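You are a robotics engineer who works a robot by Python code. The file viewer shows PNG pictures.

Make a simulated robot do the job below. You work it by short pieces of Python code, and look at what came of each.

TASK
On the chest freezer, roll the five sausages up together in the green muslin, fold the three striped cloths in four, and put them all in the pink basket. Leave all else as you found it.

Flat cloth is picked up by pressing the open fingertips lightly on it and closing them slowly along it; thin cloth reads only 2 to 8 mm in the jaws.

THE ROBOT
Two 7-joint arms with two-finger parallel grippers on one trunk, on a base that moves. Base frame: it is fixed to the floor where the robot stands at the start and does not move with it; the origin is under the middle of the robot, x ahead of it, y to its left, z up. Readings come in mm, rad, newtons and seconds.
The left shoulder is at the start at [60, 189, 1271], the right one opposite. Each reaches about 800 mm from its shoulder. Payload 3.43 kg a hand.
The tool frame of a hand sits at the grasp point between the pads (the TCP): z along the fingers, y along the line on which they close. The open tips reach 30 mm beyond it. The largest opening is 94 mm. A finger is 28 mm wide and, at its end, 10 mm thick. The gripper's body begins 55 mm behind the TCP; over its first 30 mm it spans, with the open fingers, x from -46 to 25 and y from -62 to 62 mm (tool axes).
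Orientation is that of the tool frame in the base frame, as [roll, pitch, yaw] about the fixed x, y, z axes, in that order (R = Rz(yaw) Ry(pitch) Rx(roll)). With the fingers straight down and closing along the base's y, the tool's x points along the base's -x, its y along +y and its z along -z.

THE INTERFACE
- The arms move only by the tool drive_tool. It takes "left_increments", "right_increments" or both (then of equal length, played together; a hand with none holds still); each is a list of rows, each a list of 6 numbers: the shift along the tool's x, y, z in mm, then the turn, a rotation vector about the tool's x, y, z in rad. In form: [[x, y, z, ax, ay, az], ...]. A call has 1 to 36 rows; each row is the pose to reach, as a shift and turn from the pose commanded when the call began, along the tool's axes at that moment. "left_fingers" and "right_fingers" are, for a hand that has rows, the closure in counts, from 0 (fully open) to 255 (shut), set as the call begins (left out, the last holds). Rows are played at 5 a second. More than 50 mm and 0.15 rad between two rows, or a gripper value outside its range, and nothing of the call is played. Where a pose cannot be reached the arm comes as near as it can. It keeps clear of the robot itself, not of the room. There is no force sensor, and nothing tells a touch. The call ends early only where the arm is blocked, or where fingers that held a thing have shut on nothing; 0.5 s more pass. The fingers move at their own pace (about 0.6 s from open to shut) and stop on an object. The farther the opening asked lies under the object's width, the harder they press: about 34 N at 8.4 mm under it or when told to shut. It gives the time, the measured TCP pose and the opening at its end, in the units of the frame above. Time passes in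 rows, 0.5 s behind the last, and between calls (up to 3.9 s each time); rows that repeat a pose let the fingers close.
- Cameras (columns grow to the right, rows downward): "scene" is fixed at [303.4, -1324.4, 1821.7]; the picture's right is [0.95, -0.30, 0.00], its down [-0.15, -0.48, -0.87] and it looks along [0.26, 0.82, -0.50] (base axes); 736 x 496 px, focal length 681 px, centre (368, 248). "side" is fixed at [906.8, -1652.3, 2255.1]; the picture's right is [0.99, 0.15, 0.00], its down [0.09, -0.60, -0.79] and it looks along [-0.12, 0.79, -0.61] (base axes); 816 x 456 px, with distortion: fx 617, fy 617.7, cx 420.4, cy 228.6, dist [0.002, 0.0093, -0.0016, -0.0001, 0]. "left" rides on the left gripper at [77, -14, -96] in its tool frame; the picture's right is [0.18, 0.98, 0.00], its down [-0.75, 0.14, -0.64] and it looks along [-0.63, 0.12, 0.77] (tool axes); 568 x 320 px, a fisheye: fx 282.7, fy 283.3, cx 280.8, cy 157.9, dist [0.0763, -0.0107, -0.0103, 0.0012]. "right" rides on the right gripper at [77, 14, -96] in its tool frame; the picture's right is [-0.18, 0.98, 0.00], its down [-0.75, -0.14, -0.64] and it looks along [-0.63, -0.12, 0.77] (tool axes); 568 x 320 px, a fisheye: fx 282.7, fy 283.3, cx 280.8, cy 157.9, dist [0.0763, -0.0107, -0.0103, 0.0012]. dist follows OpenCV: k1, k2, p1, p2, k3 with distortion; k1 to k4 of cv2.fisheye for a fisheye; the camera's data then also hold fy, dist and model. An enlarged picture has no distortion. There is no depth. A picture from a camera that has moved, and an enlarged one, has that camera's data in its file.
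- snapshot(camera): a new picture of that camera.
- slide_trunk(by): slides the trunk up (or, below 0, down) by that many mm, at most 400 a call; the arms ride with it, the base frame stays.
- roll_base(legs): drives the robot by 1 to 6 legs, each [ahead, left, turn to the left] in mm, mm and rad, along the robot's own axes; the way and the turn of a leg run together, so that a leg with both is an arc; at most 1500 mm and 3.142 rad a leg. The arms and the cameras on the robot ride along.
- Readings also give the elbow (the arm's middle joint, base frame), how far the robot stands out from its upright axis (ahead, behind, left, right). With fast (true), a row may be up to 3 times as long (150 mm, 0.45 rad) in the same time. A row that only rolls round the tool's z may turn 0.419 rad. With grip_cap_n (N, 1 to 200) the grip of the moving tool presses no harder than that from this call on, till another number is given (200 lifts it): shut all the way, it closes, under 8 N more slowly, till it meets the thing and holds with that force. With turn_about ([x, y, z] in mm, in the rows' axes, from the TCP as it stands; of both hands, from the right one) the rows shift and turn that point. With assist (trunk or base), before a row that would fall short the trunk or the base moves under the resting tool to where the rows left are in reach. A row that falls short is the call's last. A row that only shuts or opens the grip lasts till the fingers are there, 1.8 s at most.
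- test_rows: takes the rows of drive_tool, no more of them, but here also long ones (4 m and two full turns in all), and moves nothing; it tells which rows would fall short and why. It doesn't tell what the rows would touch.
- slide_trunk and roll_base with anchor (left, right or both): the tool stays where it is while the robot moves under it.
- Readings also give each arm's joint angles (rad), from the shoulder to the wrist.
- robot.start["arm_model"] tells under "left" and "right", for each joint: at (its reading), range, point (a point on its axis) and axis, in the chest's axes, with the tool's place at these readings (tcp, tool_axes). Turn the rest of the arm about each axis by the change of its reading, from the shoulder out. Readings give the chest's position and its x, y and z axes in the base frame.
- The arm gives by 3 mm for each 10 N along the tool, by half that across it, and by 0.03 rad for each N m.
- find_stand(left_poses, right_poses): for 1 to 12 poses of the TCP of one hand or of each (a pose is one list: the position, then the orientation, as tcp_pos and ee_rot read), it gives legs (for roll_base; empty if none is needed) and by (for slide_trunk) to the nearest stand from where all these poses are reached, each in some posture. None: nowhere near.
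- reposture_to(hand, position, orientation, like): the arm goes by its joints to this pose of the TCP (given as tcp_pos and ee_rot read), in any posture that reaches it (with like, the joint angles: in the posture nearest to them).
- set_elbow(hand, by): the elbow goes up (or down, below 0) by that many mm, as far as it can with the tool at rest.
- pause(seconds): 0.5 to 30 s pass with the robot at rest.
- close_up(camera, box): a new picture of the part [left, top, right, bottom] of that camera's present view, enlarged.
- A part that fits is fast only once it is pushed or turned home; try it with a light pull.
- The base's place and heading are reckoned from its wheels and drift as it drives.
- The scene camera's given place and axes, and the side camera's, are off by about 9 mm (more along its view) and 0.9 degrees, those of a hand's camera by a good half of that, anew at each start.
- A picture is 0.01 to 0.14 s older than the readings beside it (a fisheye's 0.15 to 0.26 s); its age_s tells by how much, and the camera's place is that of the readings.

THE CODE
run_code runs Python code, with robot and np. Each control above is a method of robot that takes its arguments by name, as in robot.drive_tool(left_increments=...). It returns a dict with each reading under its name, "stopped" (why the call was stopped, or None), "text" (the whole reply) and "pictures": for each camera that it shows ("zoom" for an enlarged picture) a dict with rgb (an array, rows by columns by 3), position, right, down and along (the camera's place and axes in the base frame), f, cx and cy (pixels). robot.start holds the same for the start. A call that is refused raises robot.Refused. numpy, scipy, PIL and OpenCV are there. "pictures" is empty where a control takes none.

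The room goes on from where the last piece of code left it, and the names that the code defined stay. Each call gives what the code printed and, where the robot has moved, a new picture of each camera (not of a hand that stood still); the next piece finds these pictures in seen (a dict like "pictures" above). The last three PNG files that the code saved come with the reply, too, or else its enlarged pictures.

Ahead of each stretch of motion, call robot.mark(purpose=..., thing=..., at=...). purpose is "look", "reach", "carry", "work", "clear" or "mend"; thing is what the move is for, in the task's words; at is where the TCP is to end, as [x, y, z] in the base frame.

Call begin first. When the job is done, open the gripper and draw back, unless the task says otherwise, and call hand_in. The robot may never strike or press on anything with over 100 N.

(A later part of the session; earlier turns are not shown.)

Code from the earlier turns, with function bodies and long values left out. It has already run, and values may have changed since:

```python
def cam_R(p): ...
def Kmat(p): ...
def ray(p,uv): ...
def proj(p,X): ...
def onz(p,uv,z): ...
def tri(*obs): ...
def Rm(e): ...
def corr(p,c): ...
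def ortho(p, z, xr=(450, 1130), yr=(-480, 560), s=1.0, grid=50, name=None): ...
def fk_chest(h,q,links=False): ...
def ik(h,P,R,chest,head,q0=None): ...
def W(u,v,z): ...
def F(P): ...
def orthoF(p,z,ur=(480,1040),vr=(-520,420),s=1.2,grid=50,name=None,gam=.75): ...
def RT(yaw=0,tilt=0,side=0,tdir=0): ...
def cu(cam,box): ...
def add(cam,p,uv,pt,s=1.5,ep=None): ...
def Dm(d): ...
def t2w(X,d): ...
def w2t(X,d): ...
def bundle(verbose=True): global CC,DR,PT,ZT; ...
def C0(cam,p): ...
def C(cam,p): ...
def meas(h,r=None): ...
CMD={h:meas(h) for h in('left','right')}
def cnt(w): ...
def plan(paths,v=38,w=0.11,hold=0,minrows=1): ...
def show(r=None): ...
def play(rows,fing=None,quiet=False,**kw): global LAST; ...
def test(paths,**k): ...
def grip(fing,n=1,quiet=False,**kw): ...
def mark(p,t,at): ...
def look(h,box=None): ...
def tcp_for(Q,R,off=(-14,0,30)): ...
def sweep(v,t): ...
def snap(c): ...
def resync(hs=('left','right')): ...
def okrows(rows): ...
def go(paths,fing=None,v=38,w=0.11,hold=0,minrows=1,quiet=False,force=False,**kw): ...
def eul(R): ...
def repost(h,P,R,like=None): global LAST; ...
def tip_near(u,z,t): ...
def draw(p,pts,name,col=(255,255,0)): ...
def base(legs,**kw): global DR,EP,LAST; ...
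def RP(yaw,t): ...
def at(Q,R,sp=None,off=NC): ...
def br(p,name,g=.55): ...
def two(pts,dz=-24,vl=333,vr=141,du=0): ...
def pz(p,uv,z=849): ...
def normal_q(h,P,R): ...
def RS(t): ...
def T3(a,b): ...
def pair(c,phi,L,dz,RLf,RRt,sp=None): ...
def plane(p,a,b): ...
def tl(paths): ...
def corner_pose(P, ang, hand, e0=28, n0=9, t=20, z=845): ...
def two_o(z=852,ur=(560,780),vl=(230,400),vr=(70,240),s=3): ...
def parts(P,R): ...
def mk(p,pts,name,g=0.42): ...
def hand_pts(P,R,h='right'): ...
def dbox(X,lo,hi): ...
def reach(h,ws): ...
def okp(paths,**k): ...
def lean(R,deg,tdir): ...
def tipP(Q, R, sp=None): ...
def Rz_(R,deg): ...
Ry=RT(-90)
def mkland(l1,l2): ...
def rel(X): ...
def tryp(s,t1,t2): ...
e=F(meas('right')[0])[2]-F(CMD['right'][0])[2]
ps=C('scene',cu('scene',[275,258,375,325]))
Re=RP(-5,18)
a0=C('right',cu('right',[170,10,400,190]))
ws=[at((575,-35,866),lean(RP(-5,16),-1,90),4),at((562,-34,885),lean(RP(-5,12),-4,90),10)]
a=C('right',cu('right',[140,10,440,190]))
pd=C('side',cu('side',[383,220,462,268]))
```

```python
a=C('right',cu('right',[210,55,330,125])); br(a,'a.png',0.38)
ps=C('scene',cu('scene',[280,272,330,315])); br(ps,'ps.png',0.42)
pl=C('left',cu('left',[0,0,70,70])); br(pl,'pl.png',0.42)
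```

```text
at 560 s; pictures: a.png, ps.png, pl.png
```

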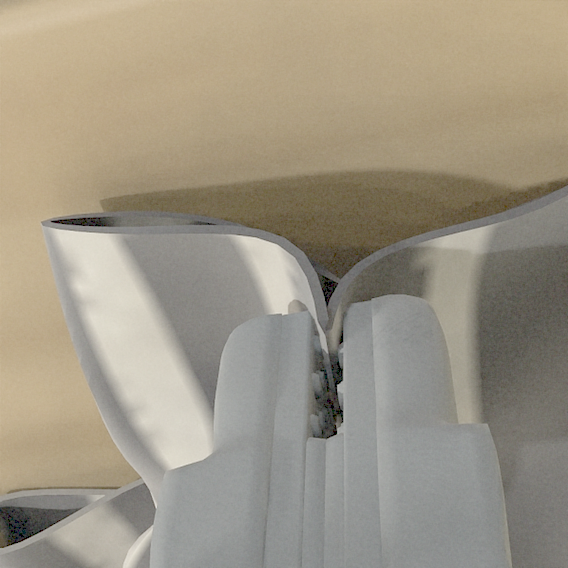

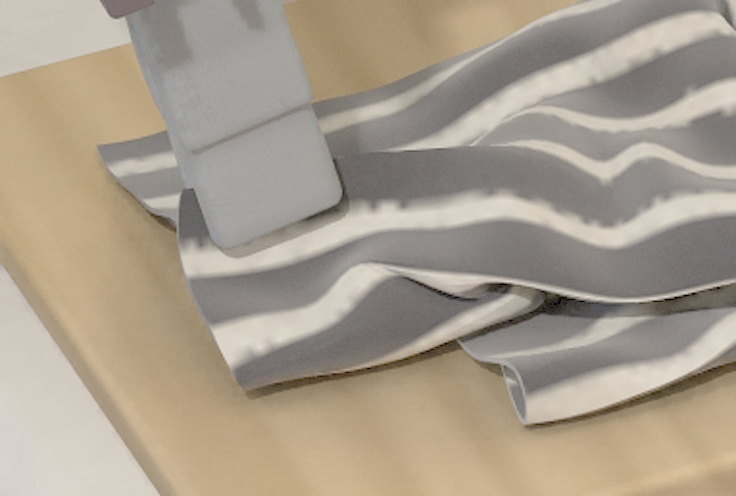

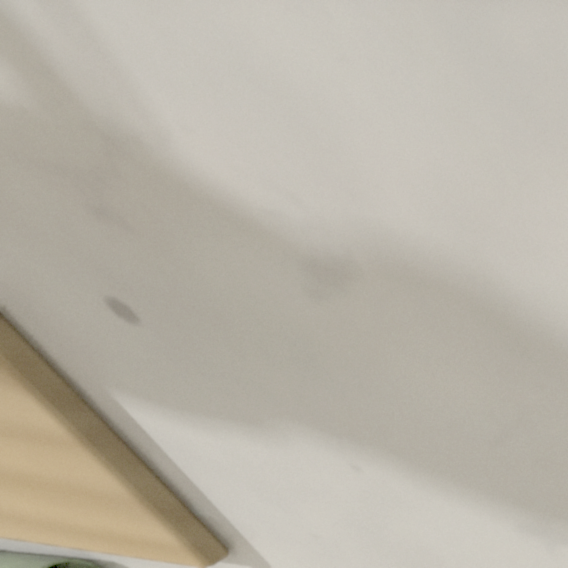

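```python
Re=RP(-5,13)
ws1=[at((574,-35,868),Re,12)]
ws2=[at((577,-32,872),Re,4),at((584,-29,875),Re,8),at((584,-29,859.6),Re,8)]
print(okp({'right':ws1+ws2}))
mark('mend','black striped cloth: free end of the top half',(591,-29,892))
go({'right':ws1})
go({'right':ws2},fing={'right':44})
e=F(meas('right')[0])[2]-F(CMD['right'][0])[2]; print('press',e)
a=C('right',cu('right',[140,10,440,190])); br(a,'a.png',0.42)
pd=C('side',cu('side',[383,220,462,268])); br(pd,'pd.png',0.45)
```

```text
True
left F [ 595.   464.5 1019.7] cmd-err [ 0.  -0.5 -0.3] rot [-0.008, -0.0, -0.0] w 30.4 q [0.63, 0.13, 1.16, 1.4, 0.34, 0.33, -0.94]
right F [581.  -36.2 900.9] cmd-err [ 0.1 -0.6  0.5] rot [-0.001, 0.005, 0.003] w 2.2 q [-0.29, 0.26, 1.54, 1.2, -2.32, 0.11, 2.69]
t 560.7 stopped None chest z 1282.3
left F [ 594.2  464.8 1019.8] cmd-err [-0.8 -0.2 -0.2] rot [-0.008, -0.001, -0.0] w 30.4 q [0.63, 0.13, 1.16, 1.4, 0.34, 0.33, -0.94]
right F [591.1 -30.  895.4] cmd-err [ 0.2 -0.4  3.4] rot [0.002, 0.003, 0.002] w 43.5 q [-0.3, 0.34, 1.49, 1.18, -2.28, 0.11, 2.66]
t 562.3 stopped None chest z 1282.5
press 3.4195832956287404
at 563 s; pictures: scene, right, side, a.png, pd.png
```

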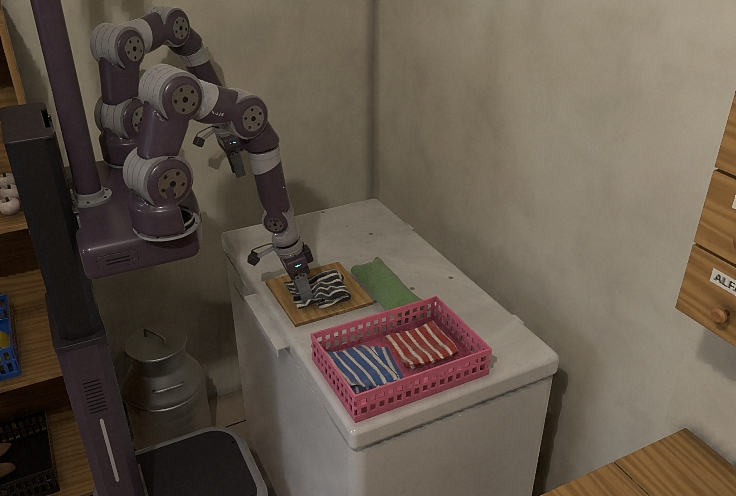

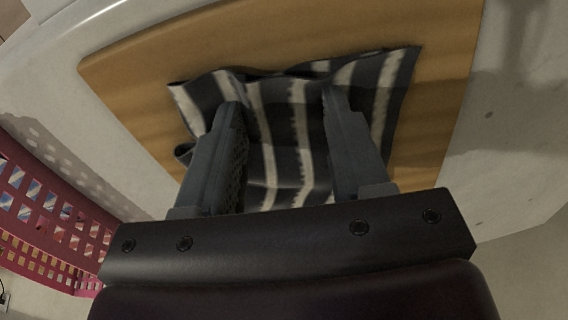

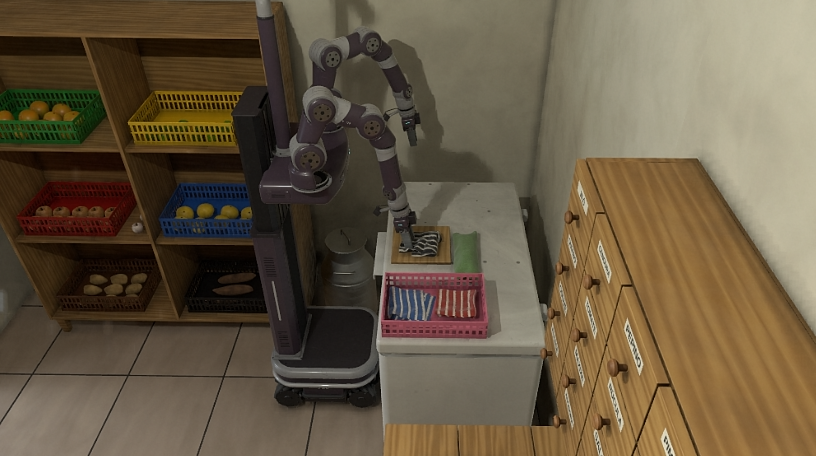

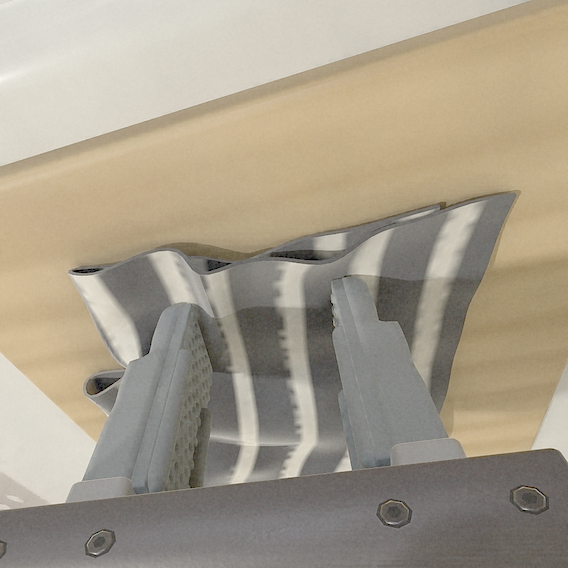

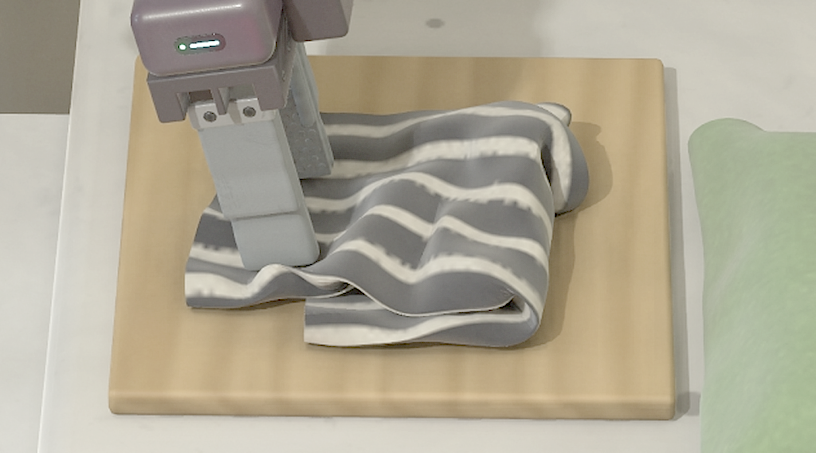

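```python
go({'right':[at((584,-29,859.6),Re,3)]},fing={'right':0},grip_cap_n=22,hold=4)
a0=C('right',cu('right',[170,10,400,190])); br(a0,'a0.png',0.42)
ws=[at((583,-29,866),lean(RP(-5,12),-1,90),4),at((570,-29,886),lean(RP(-5,10),-4,90),10)]
print(okp({'right':ws}))
go({'right':ws},fing={'right':0},grip_cap_n=32)
a=C('right',cu('right',[170,10,420,170])); br(a,'a.png',0.42)
pd=C('side',cu('side',[383,220,462,268])); br(pd,'pd.png',0.45)
```

```text
left F [ 594.5  464.7 1019.8] cmd-err [-0.5 -0.3 -0.2] rot [-0.008, -0.0, -0.0] w 30.4 q [0.63, 0.13, 1.16, 1.4, 0.34, 0.33, -0.94]
right F [591.2 -29.8 895.4] cmd-err [ 0.3 -0.2  3.4] rot [0.001, -0.002, 0.004] w 5.1 q [-0.3, 0.33, 1.51, 1.17, -2.29, 0.11, 2.66]
t 565.6 stopped None chest z 1282.3
True
left F [ 594.9  464.7 1019.8] cmd-err [-0.1 -0.3 -0.2] rot [-0.008, -0.0, -0.0] w 30.4 q [0.63, 0.13, 1.16, 1.4, 0.34, 0.33, -0.94]
right F [578.3 -27.9 918. ] cmd-err [-0.2 -0.4  0.1] rot [-0.003, 0.002, -0.002] w 4.5 q [-0.36, 0.43, 1.17, 1.5, -2.11, 0.16, 2.55]
t 567.2 stopped None chest z 1282.2
at 567 s; pictures: scene, right, side, a0.png, a.png, pd.png
```

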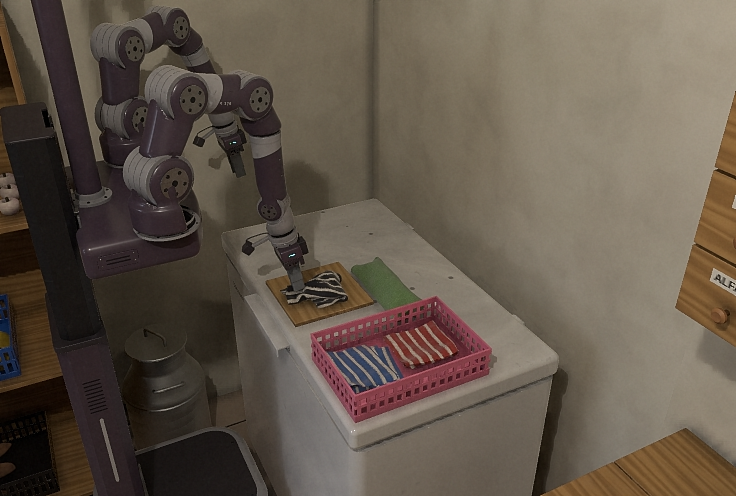

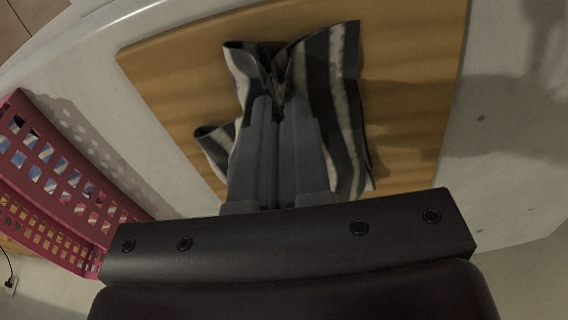

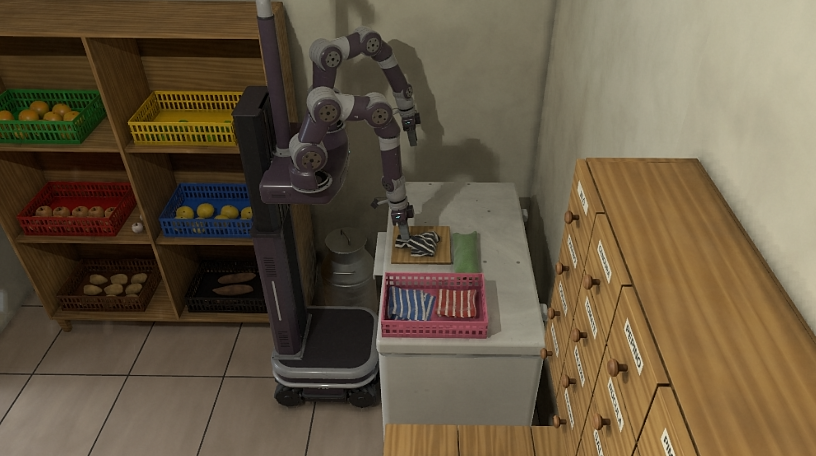

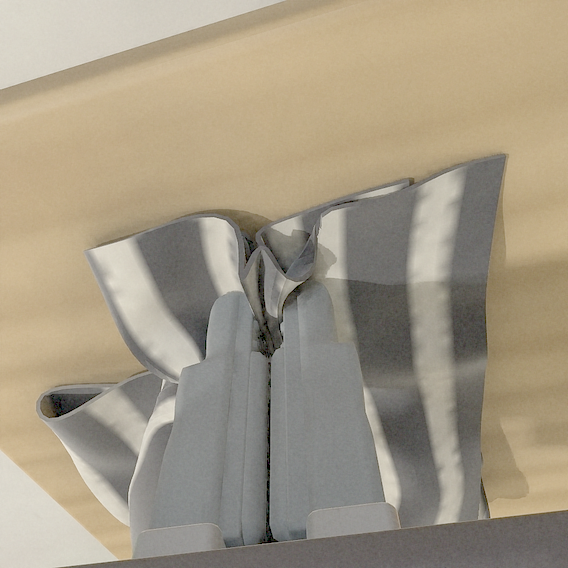

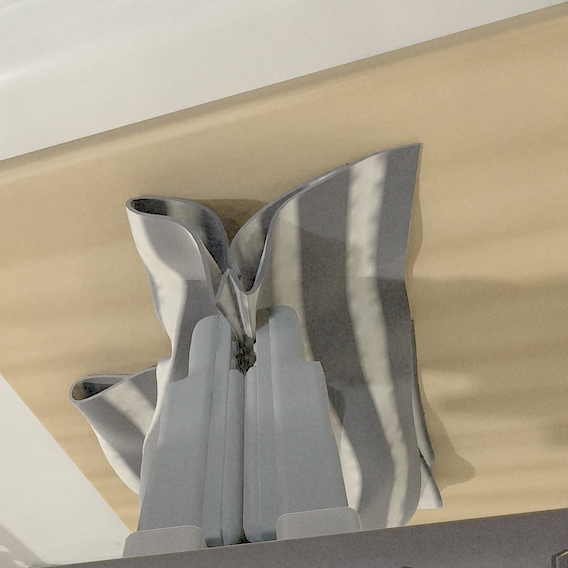

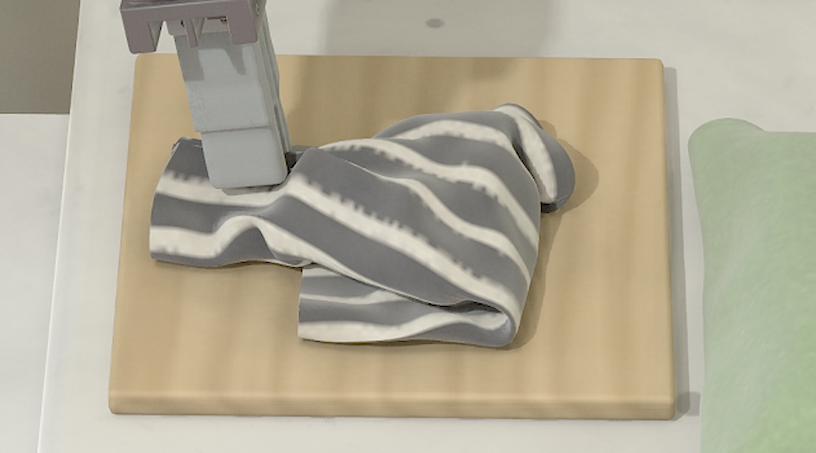

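```python
S=lambda t,s=-7: lean(RP(0,t),s,90)
ws=[at((530,-34,884),lean(RP(-3,6),-7,90),14),at((538,-36,915),S(4),16),at((578,-38,955),S(3),20),at((635,-40,972),S(2),20)]
ws2=[at((690,-42,952),S(0,-4),20),at((724,-42,915),S(-4,0),18),at((736,-42,898),S(-6,0),14)]
print(okp({'right':ws}),okp({'right':ws+ws2}))
mark('mend','black striped cloth: open the second fold',(750,-42,926))
go({'right':ws})
a=C('right',cu('right',[100,0,480,200])); br(a,'a.png',0.42)
pd=C('side',cu('side',[378,200,472,268])); br(pd,'pd.png',0.45)
ps=C('scene',cu('scene',[265,232,385,325])); br(ps,'ps.png',0.45)
```

```text
True True
left F [ 594.8  464.7 1019.8] cmd-err [-0.2 -0.3 -0.2] rot [-0.008, -0.0, -0.0] w 30.4 q [0.63, 0.13, 1.16, 1.4, 0.34, 0.33, -0.94]
right F [ 647.5  -36.7 1001.9] cmd-err [-0.5 -0.4 -0.3] rot [0.002, -0.002, -0.003] w 4.5 q [-0.26, 0.99, -0.23, 2.15, -0.52, 0.26, 0.76]
t 570.0 stopped None chest z 1282.3
at 570 s; pictures: scene, right, side, a.png, pd.png, ps.png
```

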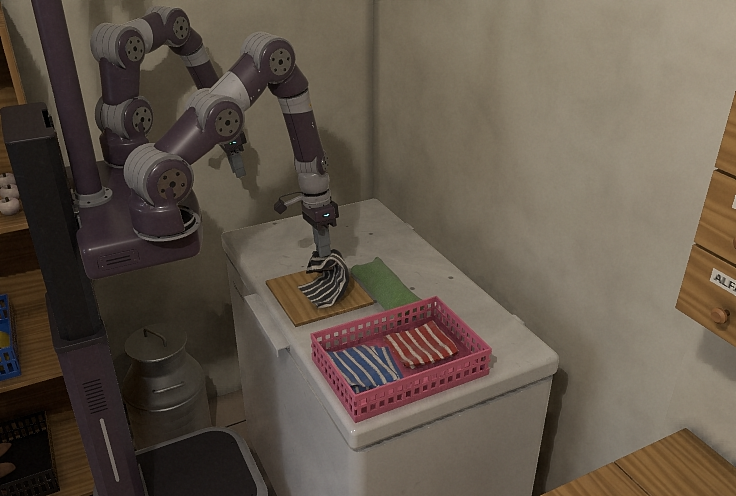

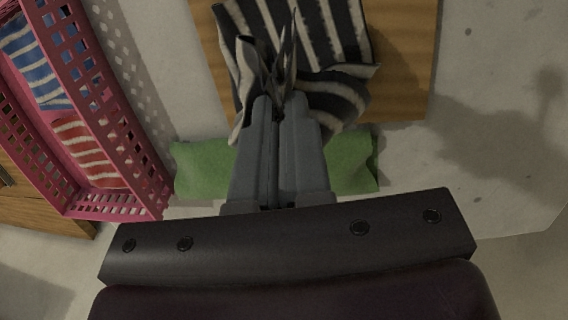

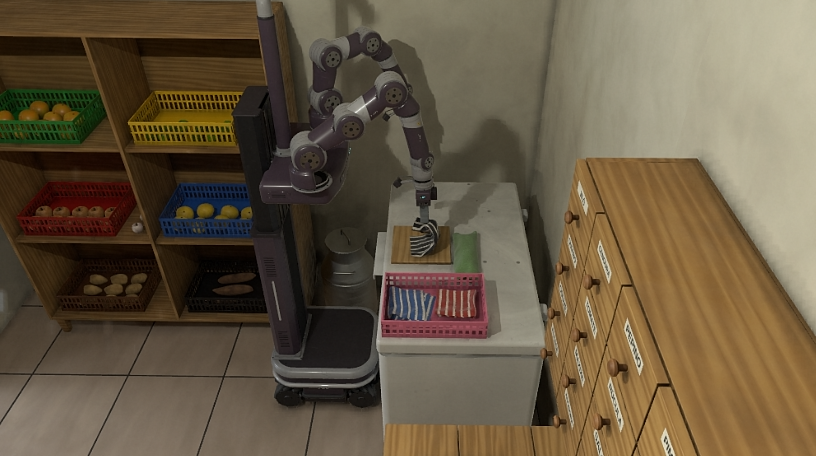

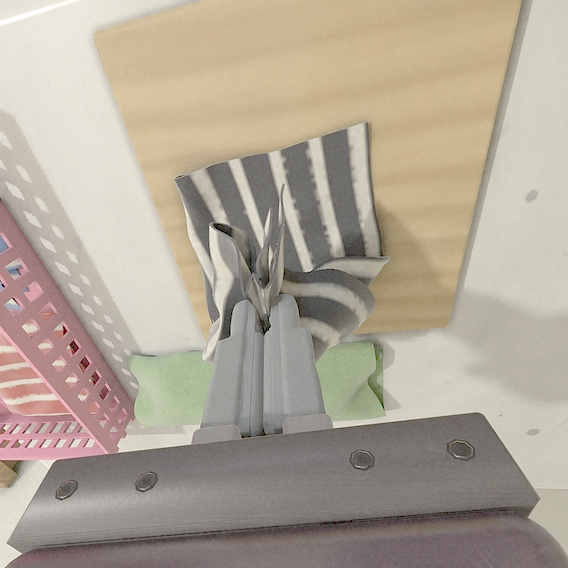

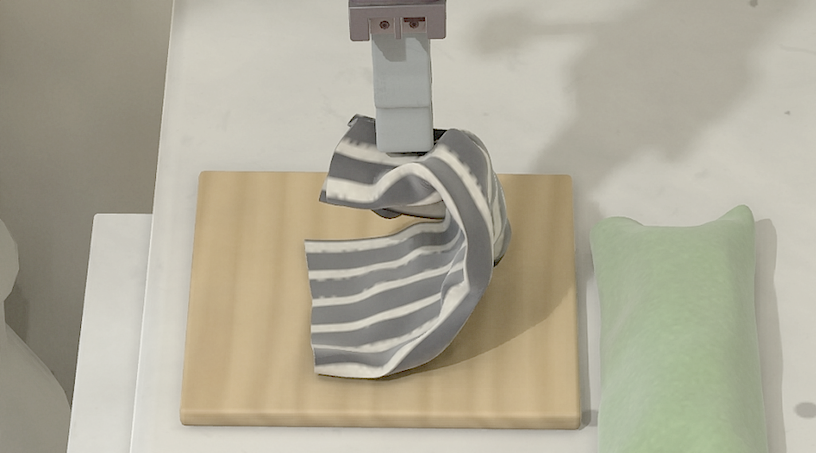

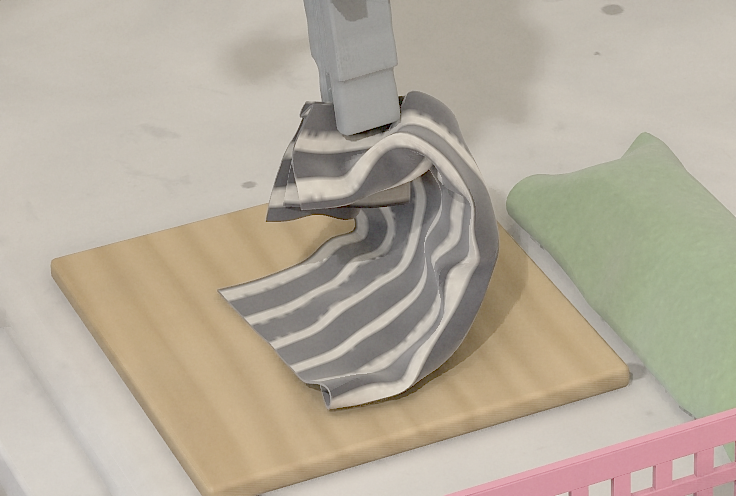

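```python
ws2=[at((700,-41,976),S(0,-4),20),at((750,-42,952),S(-2,-2),20),at((778,-42,920),S(-4,0),16)]
print(okp({'right':ws2}))
mark('mend','black striped cloth: open the second fold',(794,-42,950))
go({'right':ws2})
a=C('right',cu('right',[100,0,480,200])); br(a,'a.png',0.42)
pd=C('side',cu('side',[388,205,488,272])); br(pd,'pd.png',0.45)
ps=C('scene',cu('scene',[285,235,415,330])); br(ps,'ps.png',0.45)
```

```text
True
left F [ 594.9  464.5 1019.8] cmd-err [-0.1 -0.5 -0.2] rot [-0.008, -0.0, -0.0] w 30.4 q [0.63, 0.13, 1.16, 1.41, 0.35, 0.33, -0.95]
right F [793.9 -42.7 948.8] cmd-err [-0.1 -0.7 -0.2] rot [-0.002, -0.002, -0.001] w 4.5 q [-0.12, 1.46, -0.32, 1.28, 0.01, 0.78, 0.12]
t 572.7 stopped None chest z 1282.3
at 573 s; pictures: scene, right, side, a.png, pd.png, ps.png
```

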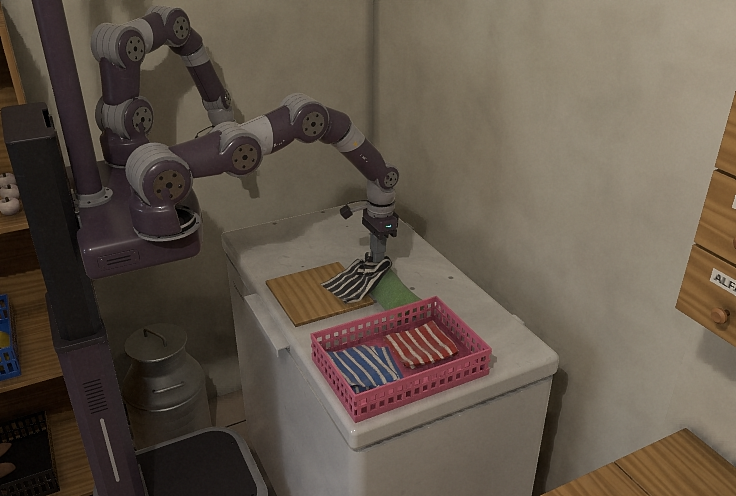

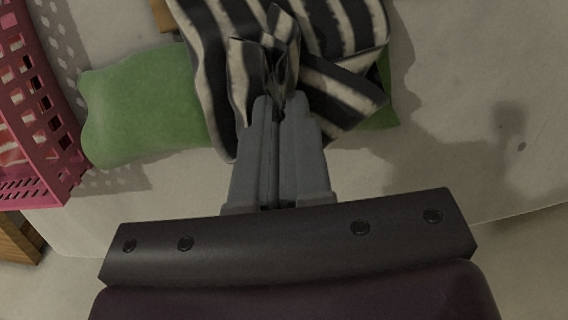

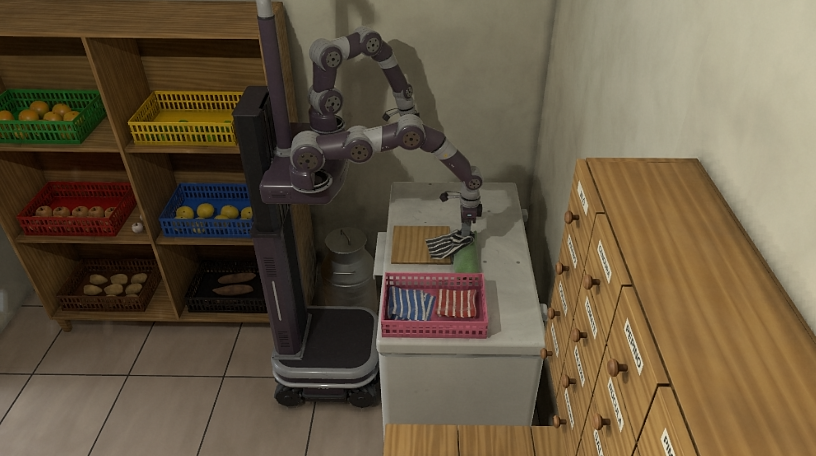

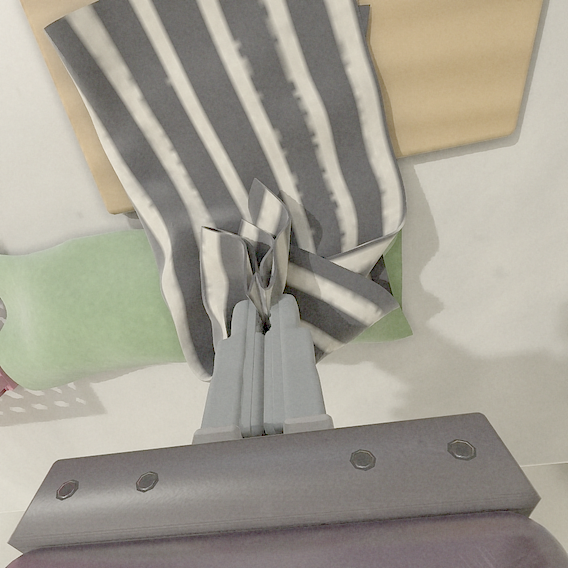

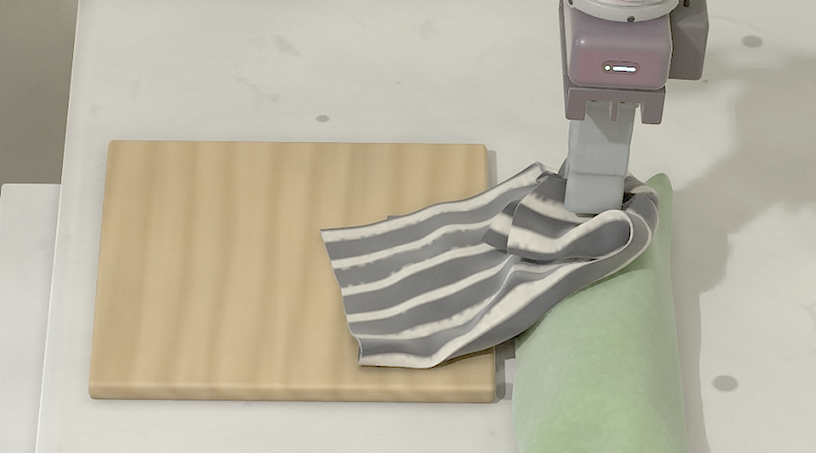

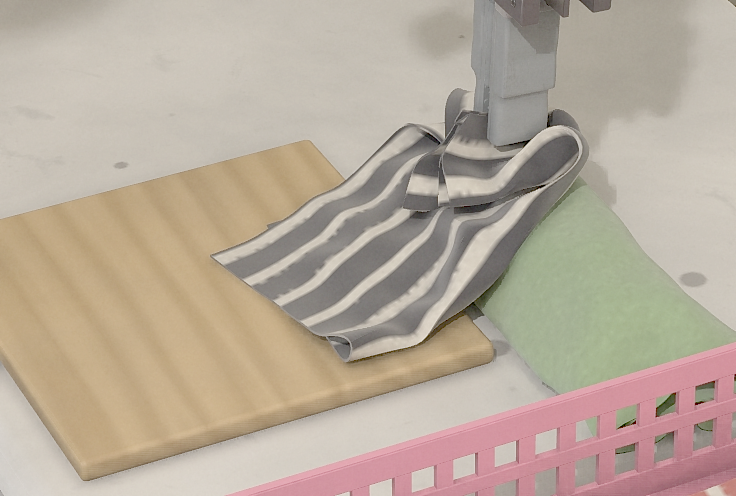

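```python
ws=[at((786,-42,924),S(-4,0),5),at((800,-42,940),S(-2,0),10),at((790,-42,975),S(0,0),20)]
print(okp({'right':ws}))
mark('mend','black striped cloth: open the second fold',(804,-42,1005))
go({'right':ws},fing={'right':44})
a=C('right',cu('right',[100,0,480,200])); br(a,'a.png',0.42)
pd=C('side',cu('side',[398,205,498,272])); br(pd,'pd.png',0.45)
ps=C('scene',cu('scene',[300,235,430,330])); br(ps,'ps.png',0.45)
```

```text
True
left F [ 594.9  464.6 1019.7] cmd-err [-0.1 -0.4 -0.3] rot [-0.008, -0.0, -0.0] w 30.4 q [0.63, 0.13, 1.16, 1.41, 0.34, 0.33, -0.94]
right F [ 804.6  -42.2 1004.6] cmd-err [ 0.6 -0.2 -0.4] rot [-0.002, 0.004, -0.002] w 43.5 q [-0.12, 1.32, -0.33, 1.38, 0.0, 0.77, 0.13]
t 574.7 stopped None chest z 1282.2
at 575 s; pictures: scene, right, side, a.png, pd.png, ps.png
```

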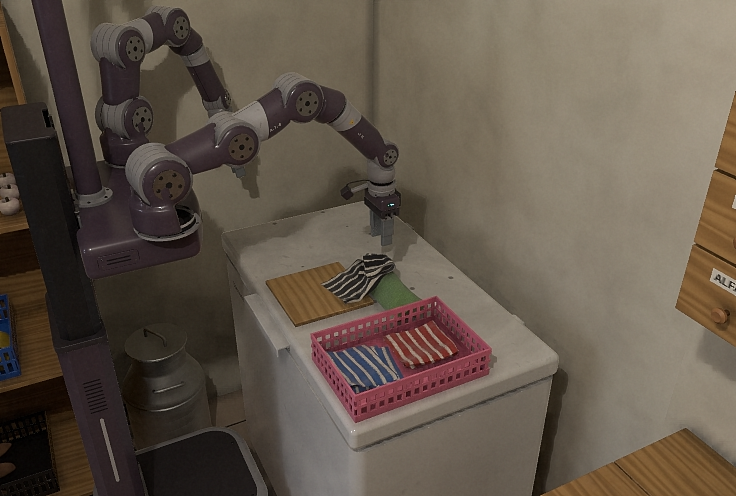

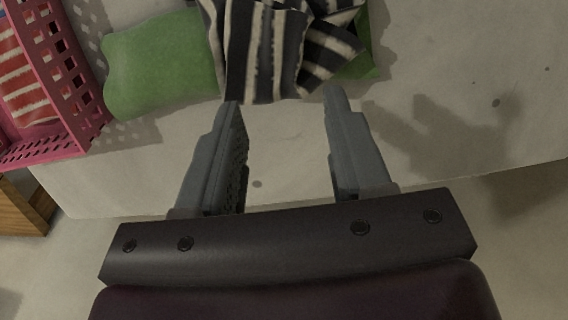

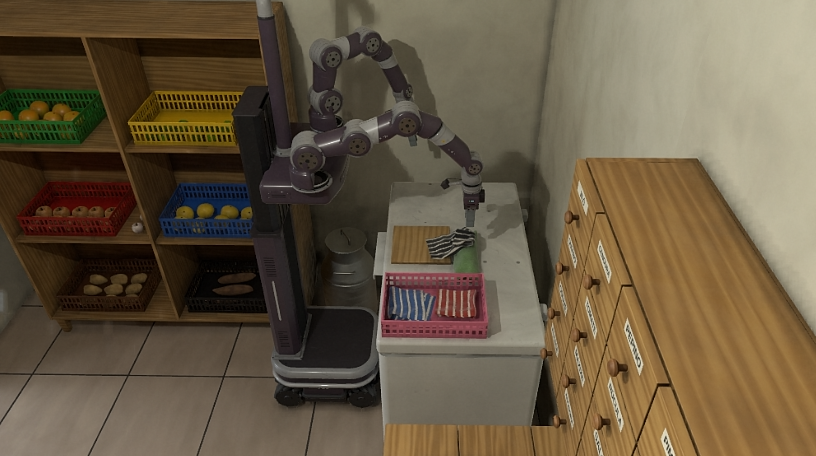

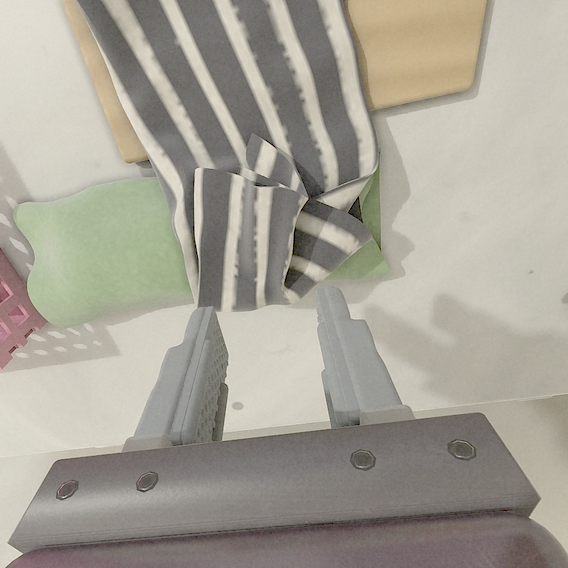

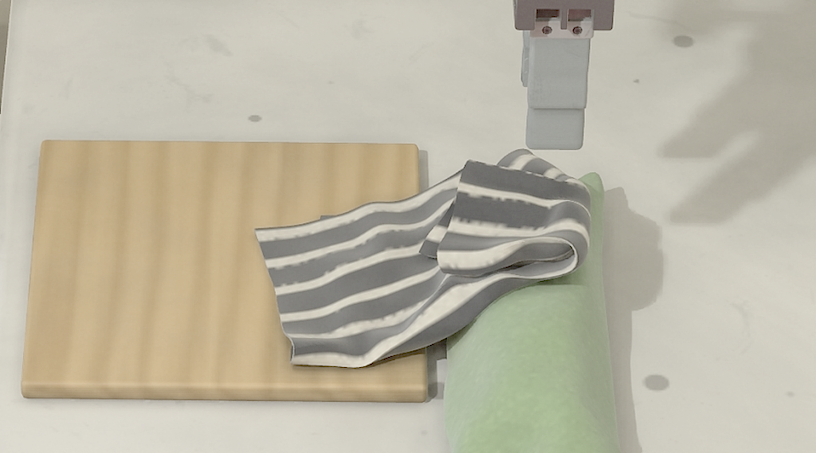

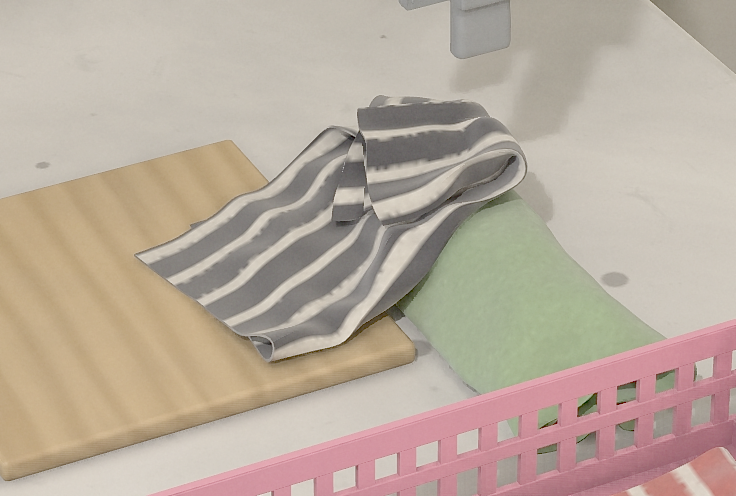

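```python
for n,a_,b_ in [('A inner corner',(135,257),(255,229)),('A E1 corner',(268,360),(293,364)),('flap hem E1',(385,225),(447,273)),('flap hem top',(359,109),(466,160)),('inner tip',(333,221),(420,254)),('fold E1',(524,168),(580,258)),('E1 edge mid',(440,240),(490,300))]:
    print(n,T3((ps,a_),(pd,b_)))
pr=a
for n,a_,b_ in [('flap hem E1',(196,169),(440,262)),('inner tip',(250,133),(420,254)),('flap hem top',(303,195),(466,160))]:
    print(n,T3((pr,a_),(pd,b_)))
orthoF(pd,890,ur=(640,880),vr=(-160,80),s=3,grid=20,name='o2.png',gam=0.5)
```

```text
A inner corner (array([651.3,   0.6, 859.2]), [0.6, 0.6])
A E1 corner (array([ 671.7, -109.4,  859.3]), [0.6, 0.6])
flap hem E1 (array([751.4, -72.6, 890.2]), [0.0, 0.0])
flap hem top (array([761.5, -24.3, 926.7]), [0.4, 0.4])
inner tip (array([738.3, -42.6, 878.7]), [0.2, 0.2])
fold E1 (array([818.5, -87.4, 912.1]), [0.5, 0.5])
E1 edge mid (array([773.4, -87.2, 883.9]), [0.3, 0.3])
flap hem E1 (array([747.9, -71.7, 896.7]), [0.4, 0.4])
inner tip (array([738.8, -40.8, 877. ]), [0.3, 0.3])
flap hem top (array([763.5, -18.1, 922.8]), [1.8, 1.8])
at 575 s; pictures: o2.png
```

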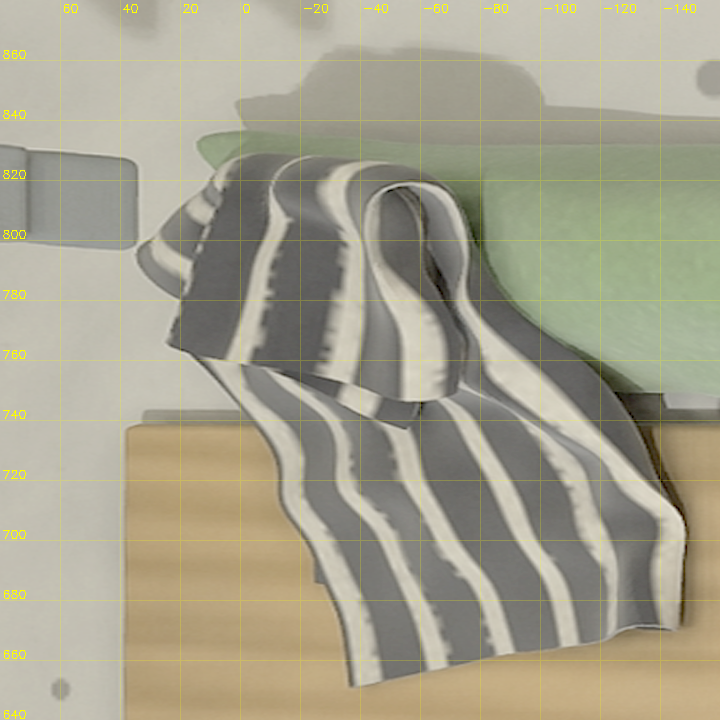

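```python
R6=RP(0,8)
ws=[at((735,-37,955),RP(0,4),26),at((712,-37,920),RP(0,6),20),at((716,-37,899),R6,14),at((750,-37,903),R6,14),at((835,-37,905),RP(0,10),16),at((846,-37,935),RP(0,12),18)]
print(okp({'right':ws}))
mark('mend','black striped cloth: brush the end open',(855,-37,968))
go({'right':ws},fing={'right':22})
a=C('right',cu('right',[100,0,480,200])); br(a,'a.png',0.42)
pd=C('side',cu('side',[408,205,508,272])); br(pd,'pd.png',0.45)
ps=C('scene',cu('scene',[305,235,445,330])); br(ps,'ps.png',0.45)
```

```text
True
left F [ 594.8  464.6 1019.8] cmd-err [-0.2 -0.4 -0.2] rot [-0.008, -0.0, -0.0] w 30.4 q [0.63, 0.13, 1.16, 1.41, 0.35, 0.33, -0.94]
right F [854.  -37.3 967.3] cmd-err [ 0.6 -0.3  0. ] rot [0.002, 0.005, 0.003] w 22.4 q [-0.13, 1.41, -0.27, 1.24, -0.04, 0.55, 0.16]
t 578.4 stopped None chest z 1282.2
at 578 s; pictures: scene, right, side, a.png, pd.png, ps.png
```

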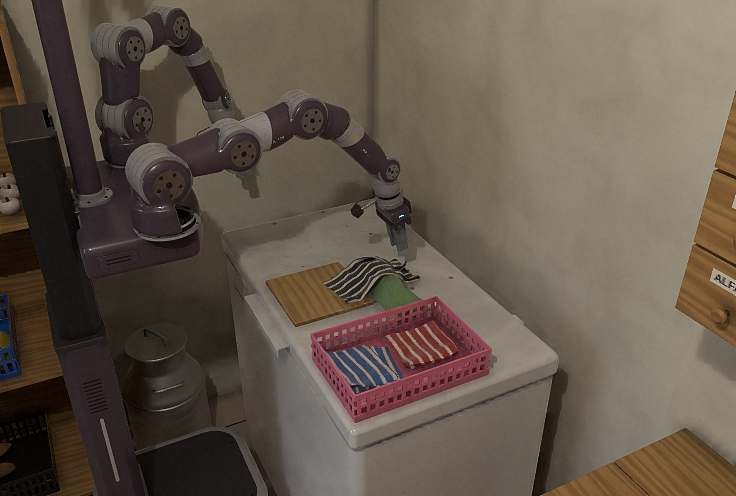

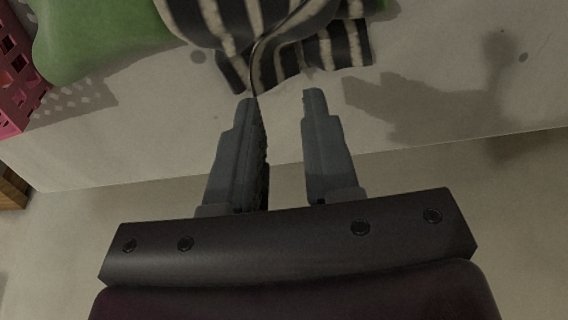

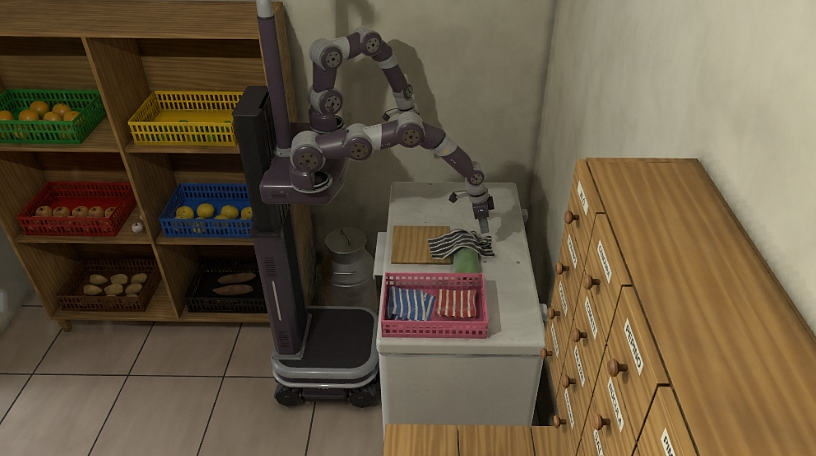

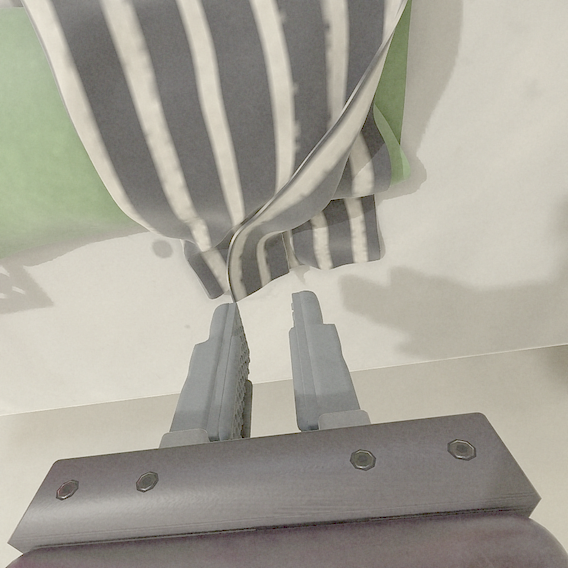

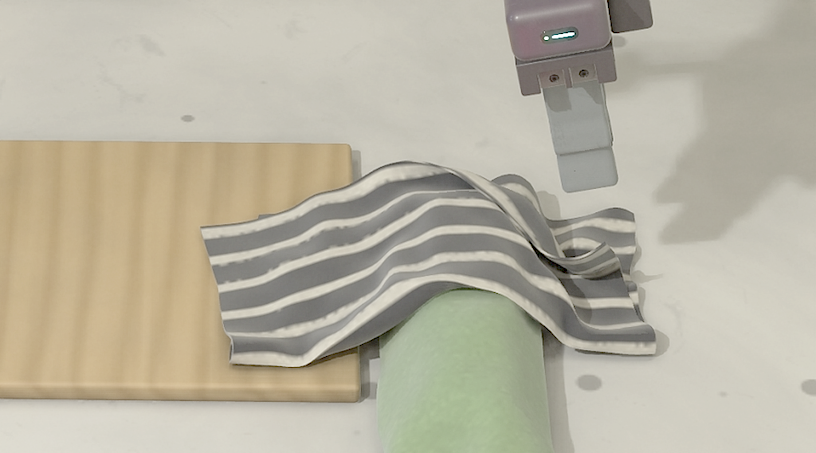

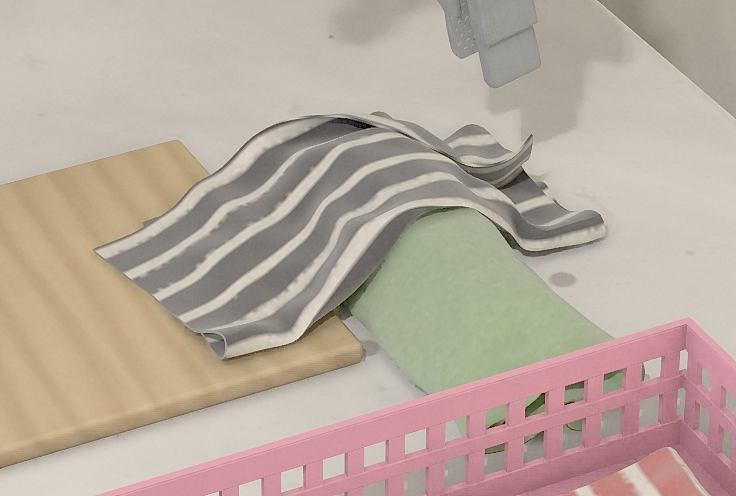

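```python
R82=RT(-82)
ws=[tipP((790,-45,945),RT(-35,5),30),tipP((715,-50,915),RT(-74),28),tipP((698,-50,880),R82,18),tipP((698,-50,859),R82,8)]
dr=[tipP((586,-42,859.5),Ry,16),tipP((592,-42,875),Ry,10),tipP((660,-42,892),Ry,24)]
print(okp({'right':ws},w=0.14),okp({'right':ws+dr},w=0.14))
mark('mend','black striped cloth: slide onto the board',(698,-50,889))
go({'right':ws},fing={'right':44},w=0.14)
e=F(meas('right')[0])[2]-F(CMD['right'][0])[2]; print('press',e)
a=C('right',cu('right',[60,0,480,200])); br(a,'a.png',0.42)
```

```text
True True
left F [ 593.7  464.6 1019.9] cmd-err [-1.3 -0.4 -0.1] rot [-0.008, -0.001, -0.0] w 30.4 q [0.63, 0.13, 1.16, 1.4, 0.34, 0.33, -0.94]
right F [698.3 -50.3 892.6] cmd-err [ 0.3 -0.3  3.6] rot [-0.002, 0.003, 0.005] w 43.5 q [-0.14, 1.27, -0.05, 1.67, -0.0, 0.26, 1.56]
t 582.1 stopped None chest z 1282.4
press 3.60000000000025
at 582 s; pictures: scene, right, side, a.png
```

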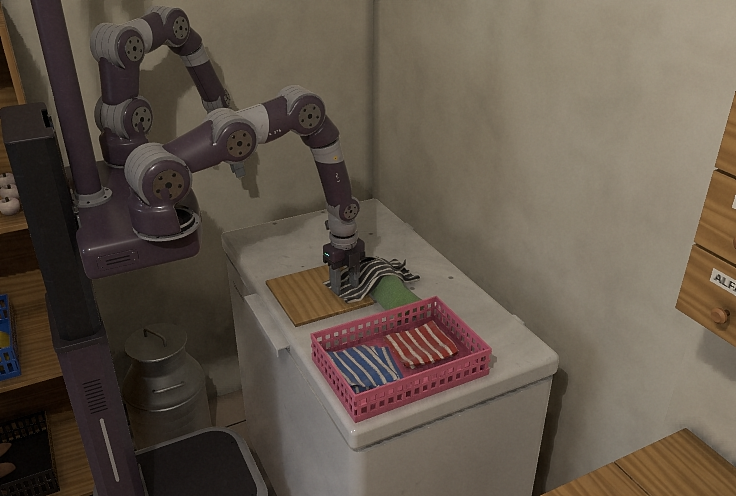

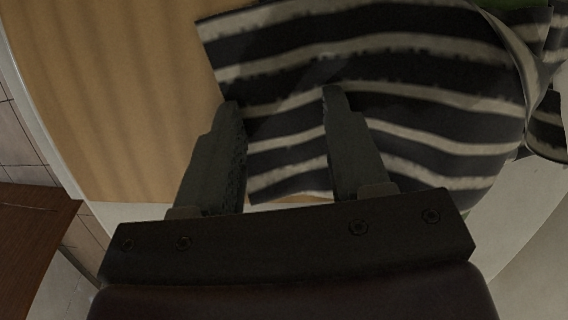

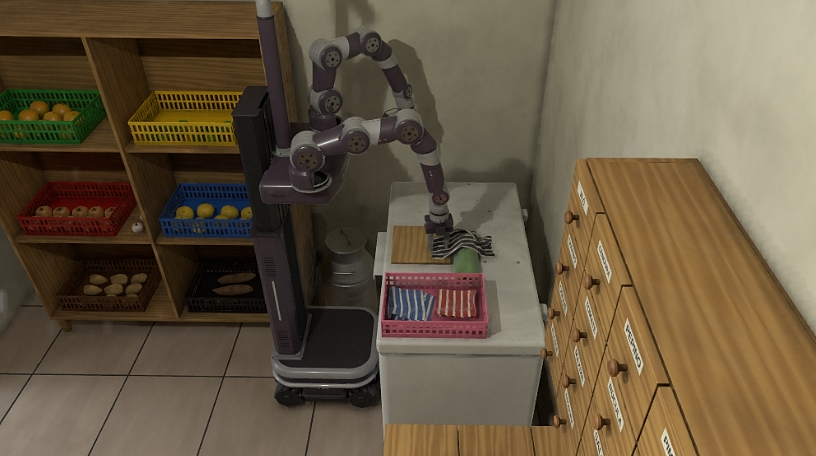

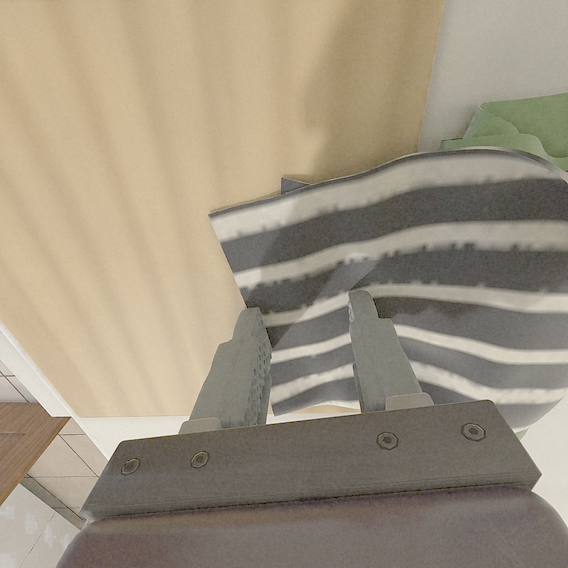

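```python
dr=[tipP((694,-50,860.6),R82,4),tipP((587,-43,860.8),Ry,16),tipP((588,-43,874),Ry,10),tipP((620,-43,894),Ry,20),tipP((672,-43,900),Ry,24)]
print(okp({'right':dr}))
mark('mend','black striped cloth: slide onto the board',(672,-43,930))
go({'right':dr})
pr=snap('right')
orthoF(pr,863,ur=(530,830),vr=(-130,50),s=3,grid=20,name='o1.png',gam=0.5)
pd=C('side',cu('side',[385,210,495,272])); br(pd,'pd.png',0.45)
a=C('right',cu('right',[0,0,568,230])); br(a,'a.png',0.42)
```

```text
True
left F [ 594.9  464.5 1019.8] cmd-err [-0.1 -0.5 -0.2] rot [-0.008, -0.0, -0.0] w 30.4 q [0.63, 0.13, 1.16, 1.41, 0.34, 0.33, -0.94]
right F [672.  -44.1 929.9] cmd-err [-0.  -1.1 -0.1] rot [-0.0, 0.004, 0.002] w 43.5 q [-0.16, 1.09, 0.02, 1.82, 0.01, 0.2, 1.72]
t 585.4 stopped None chest z 1282.2
at 585 s; pictures: scene, right, side, o1.png, pd.png, a.png
```

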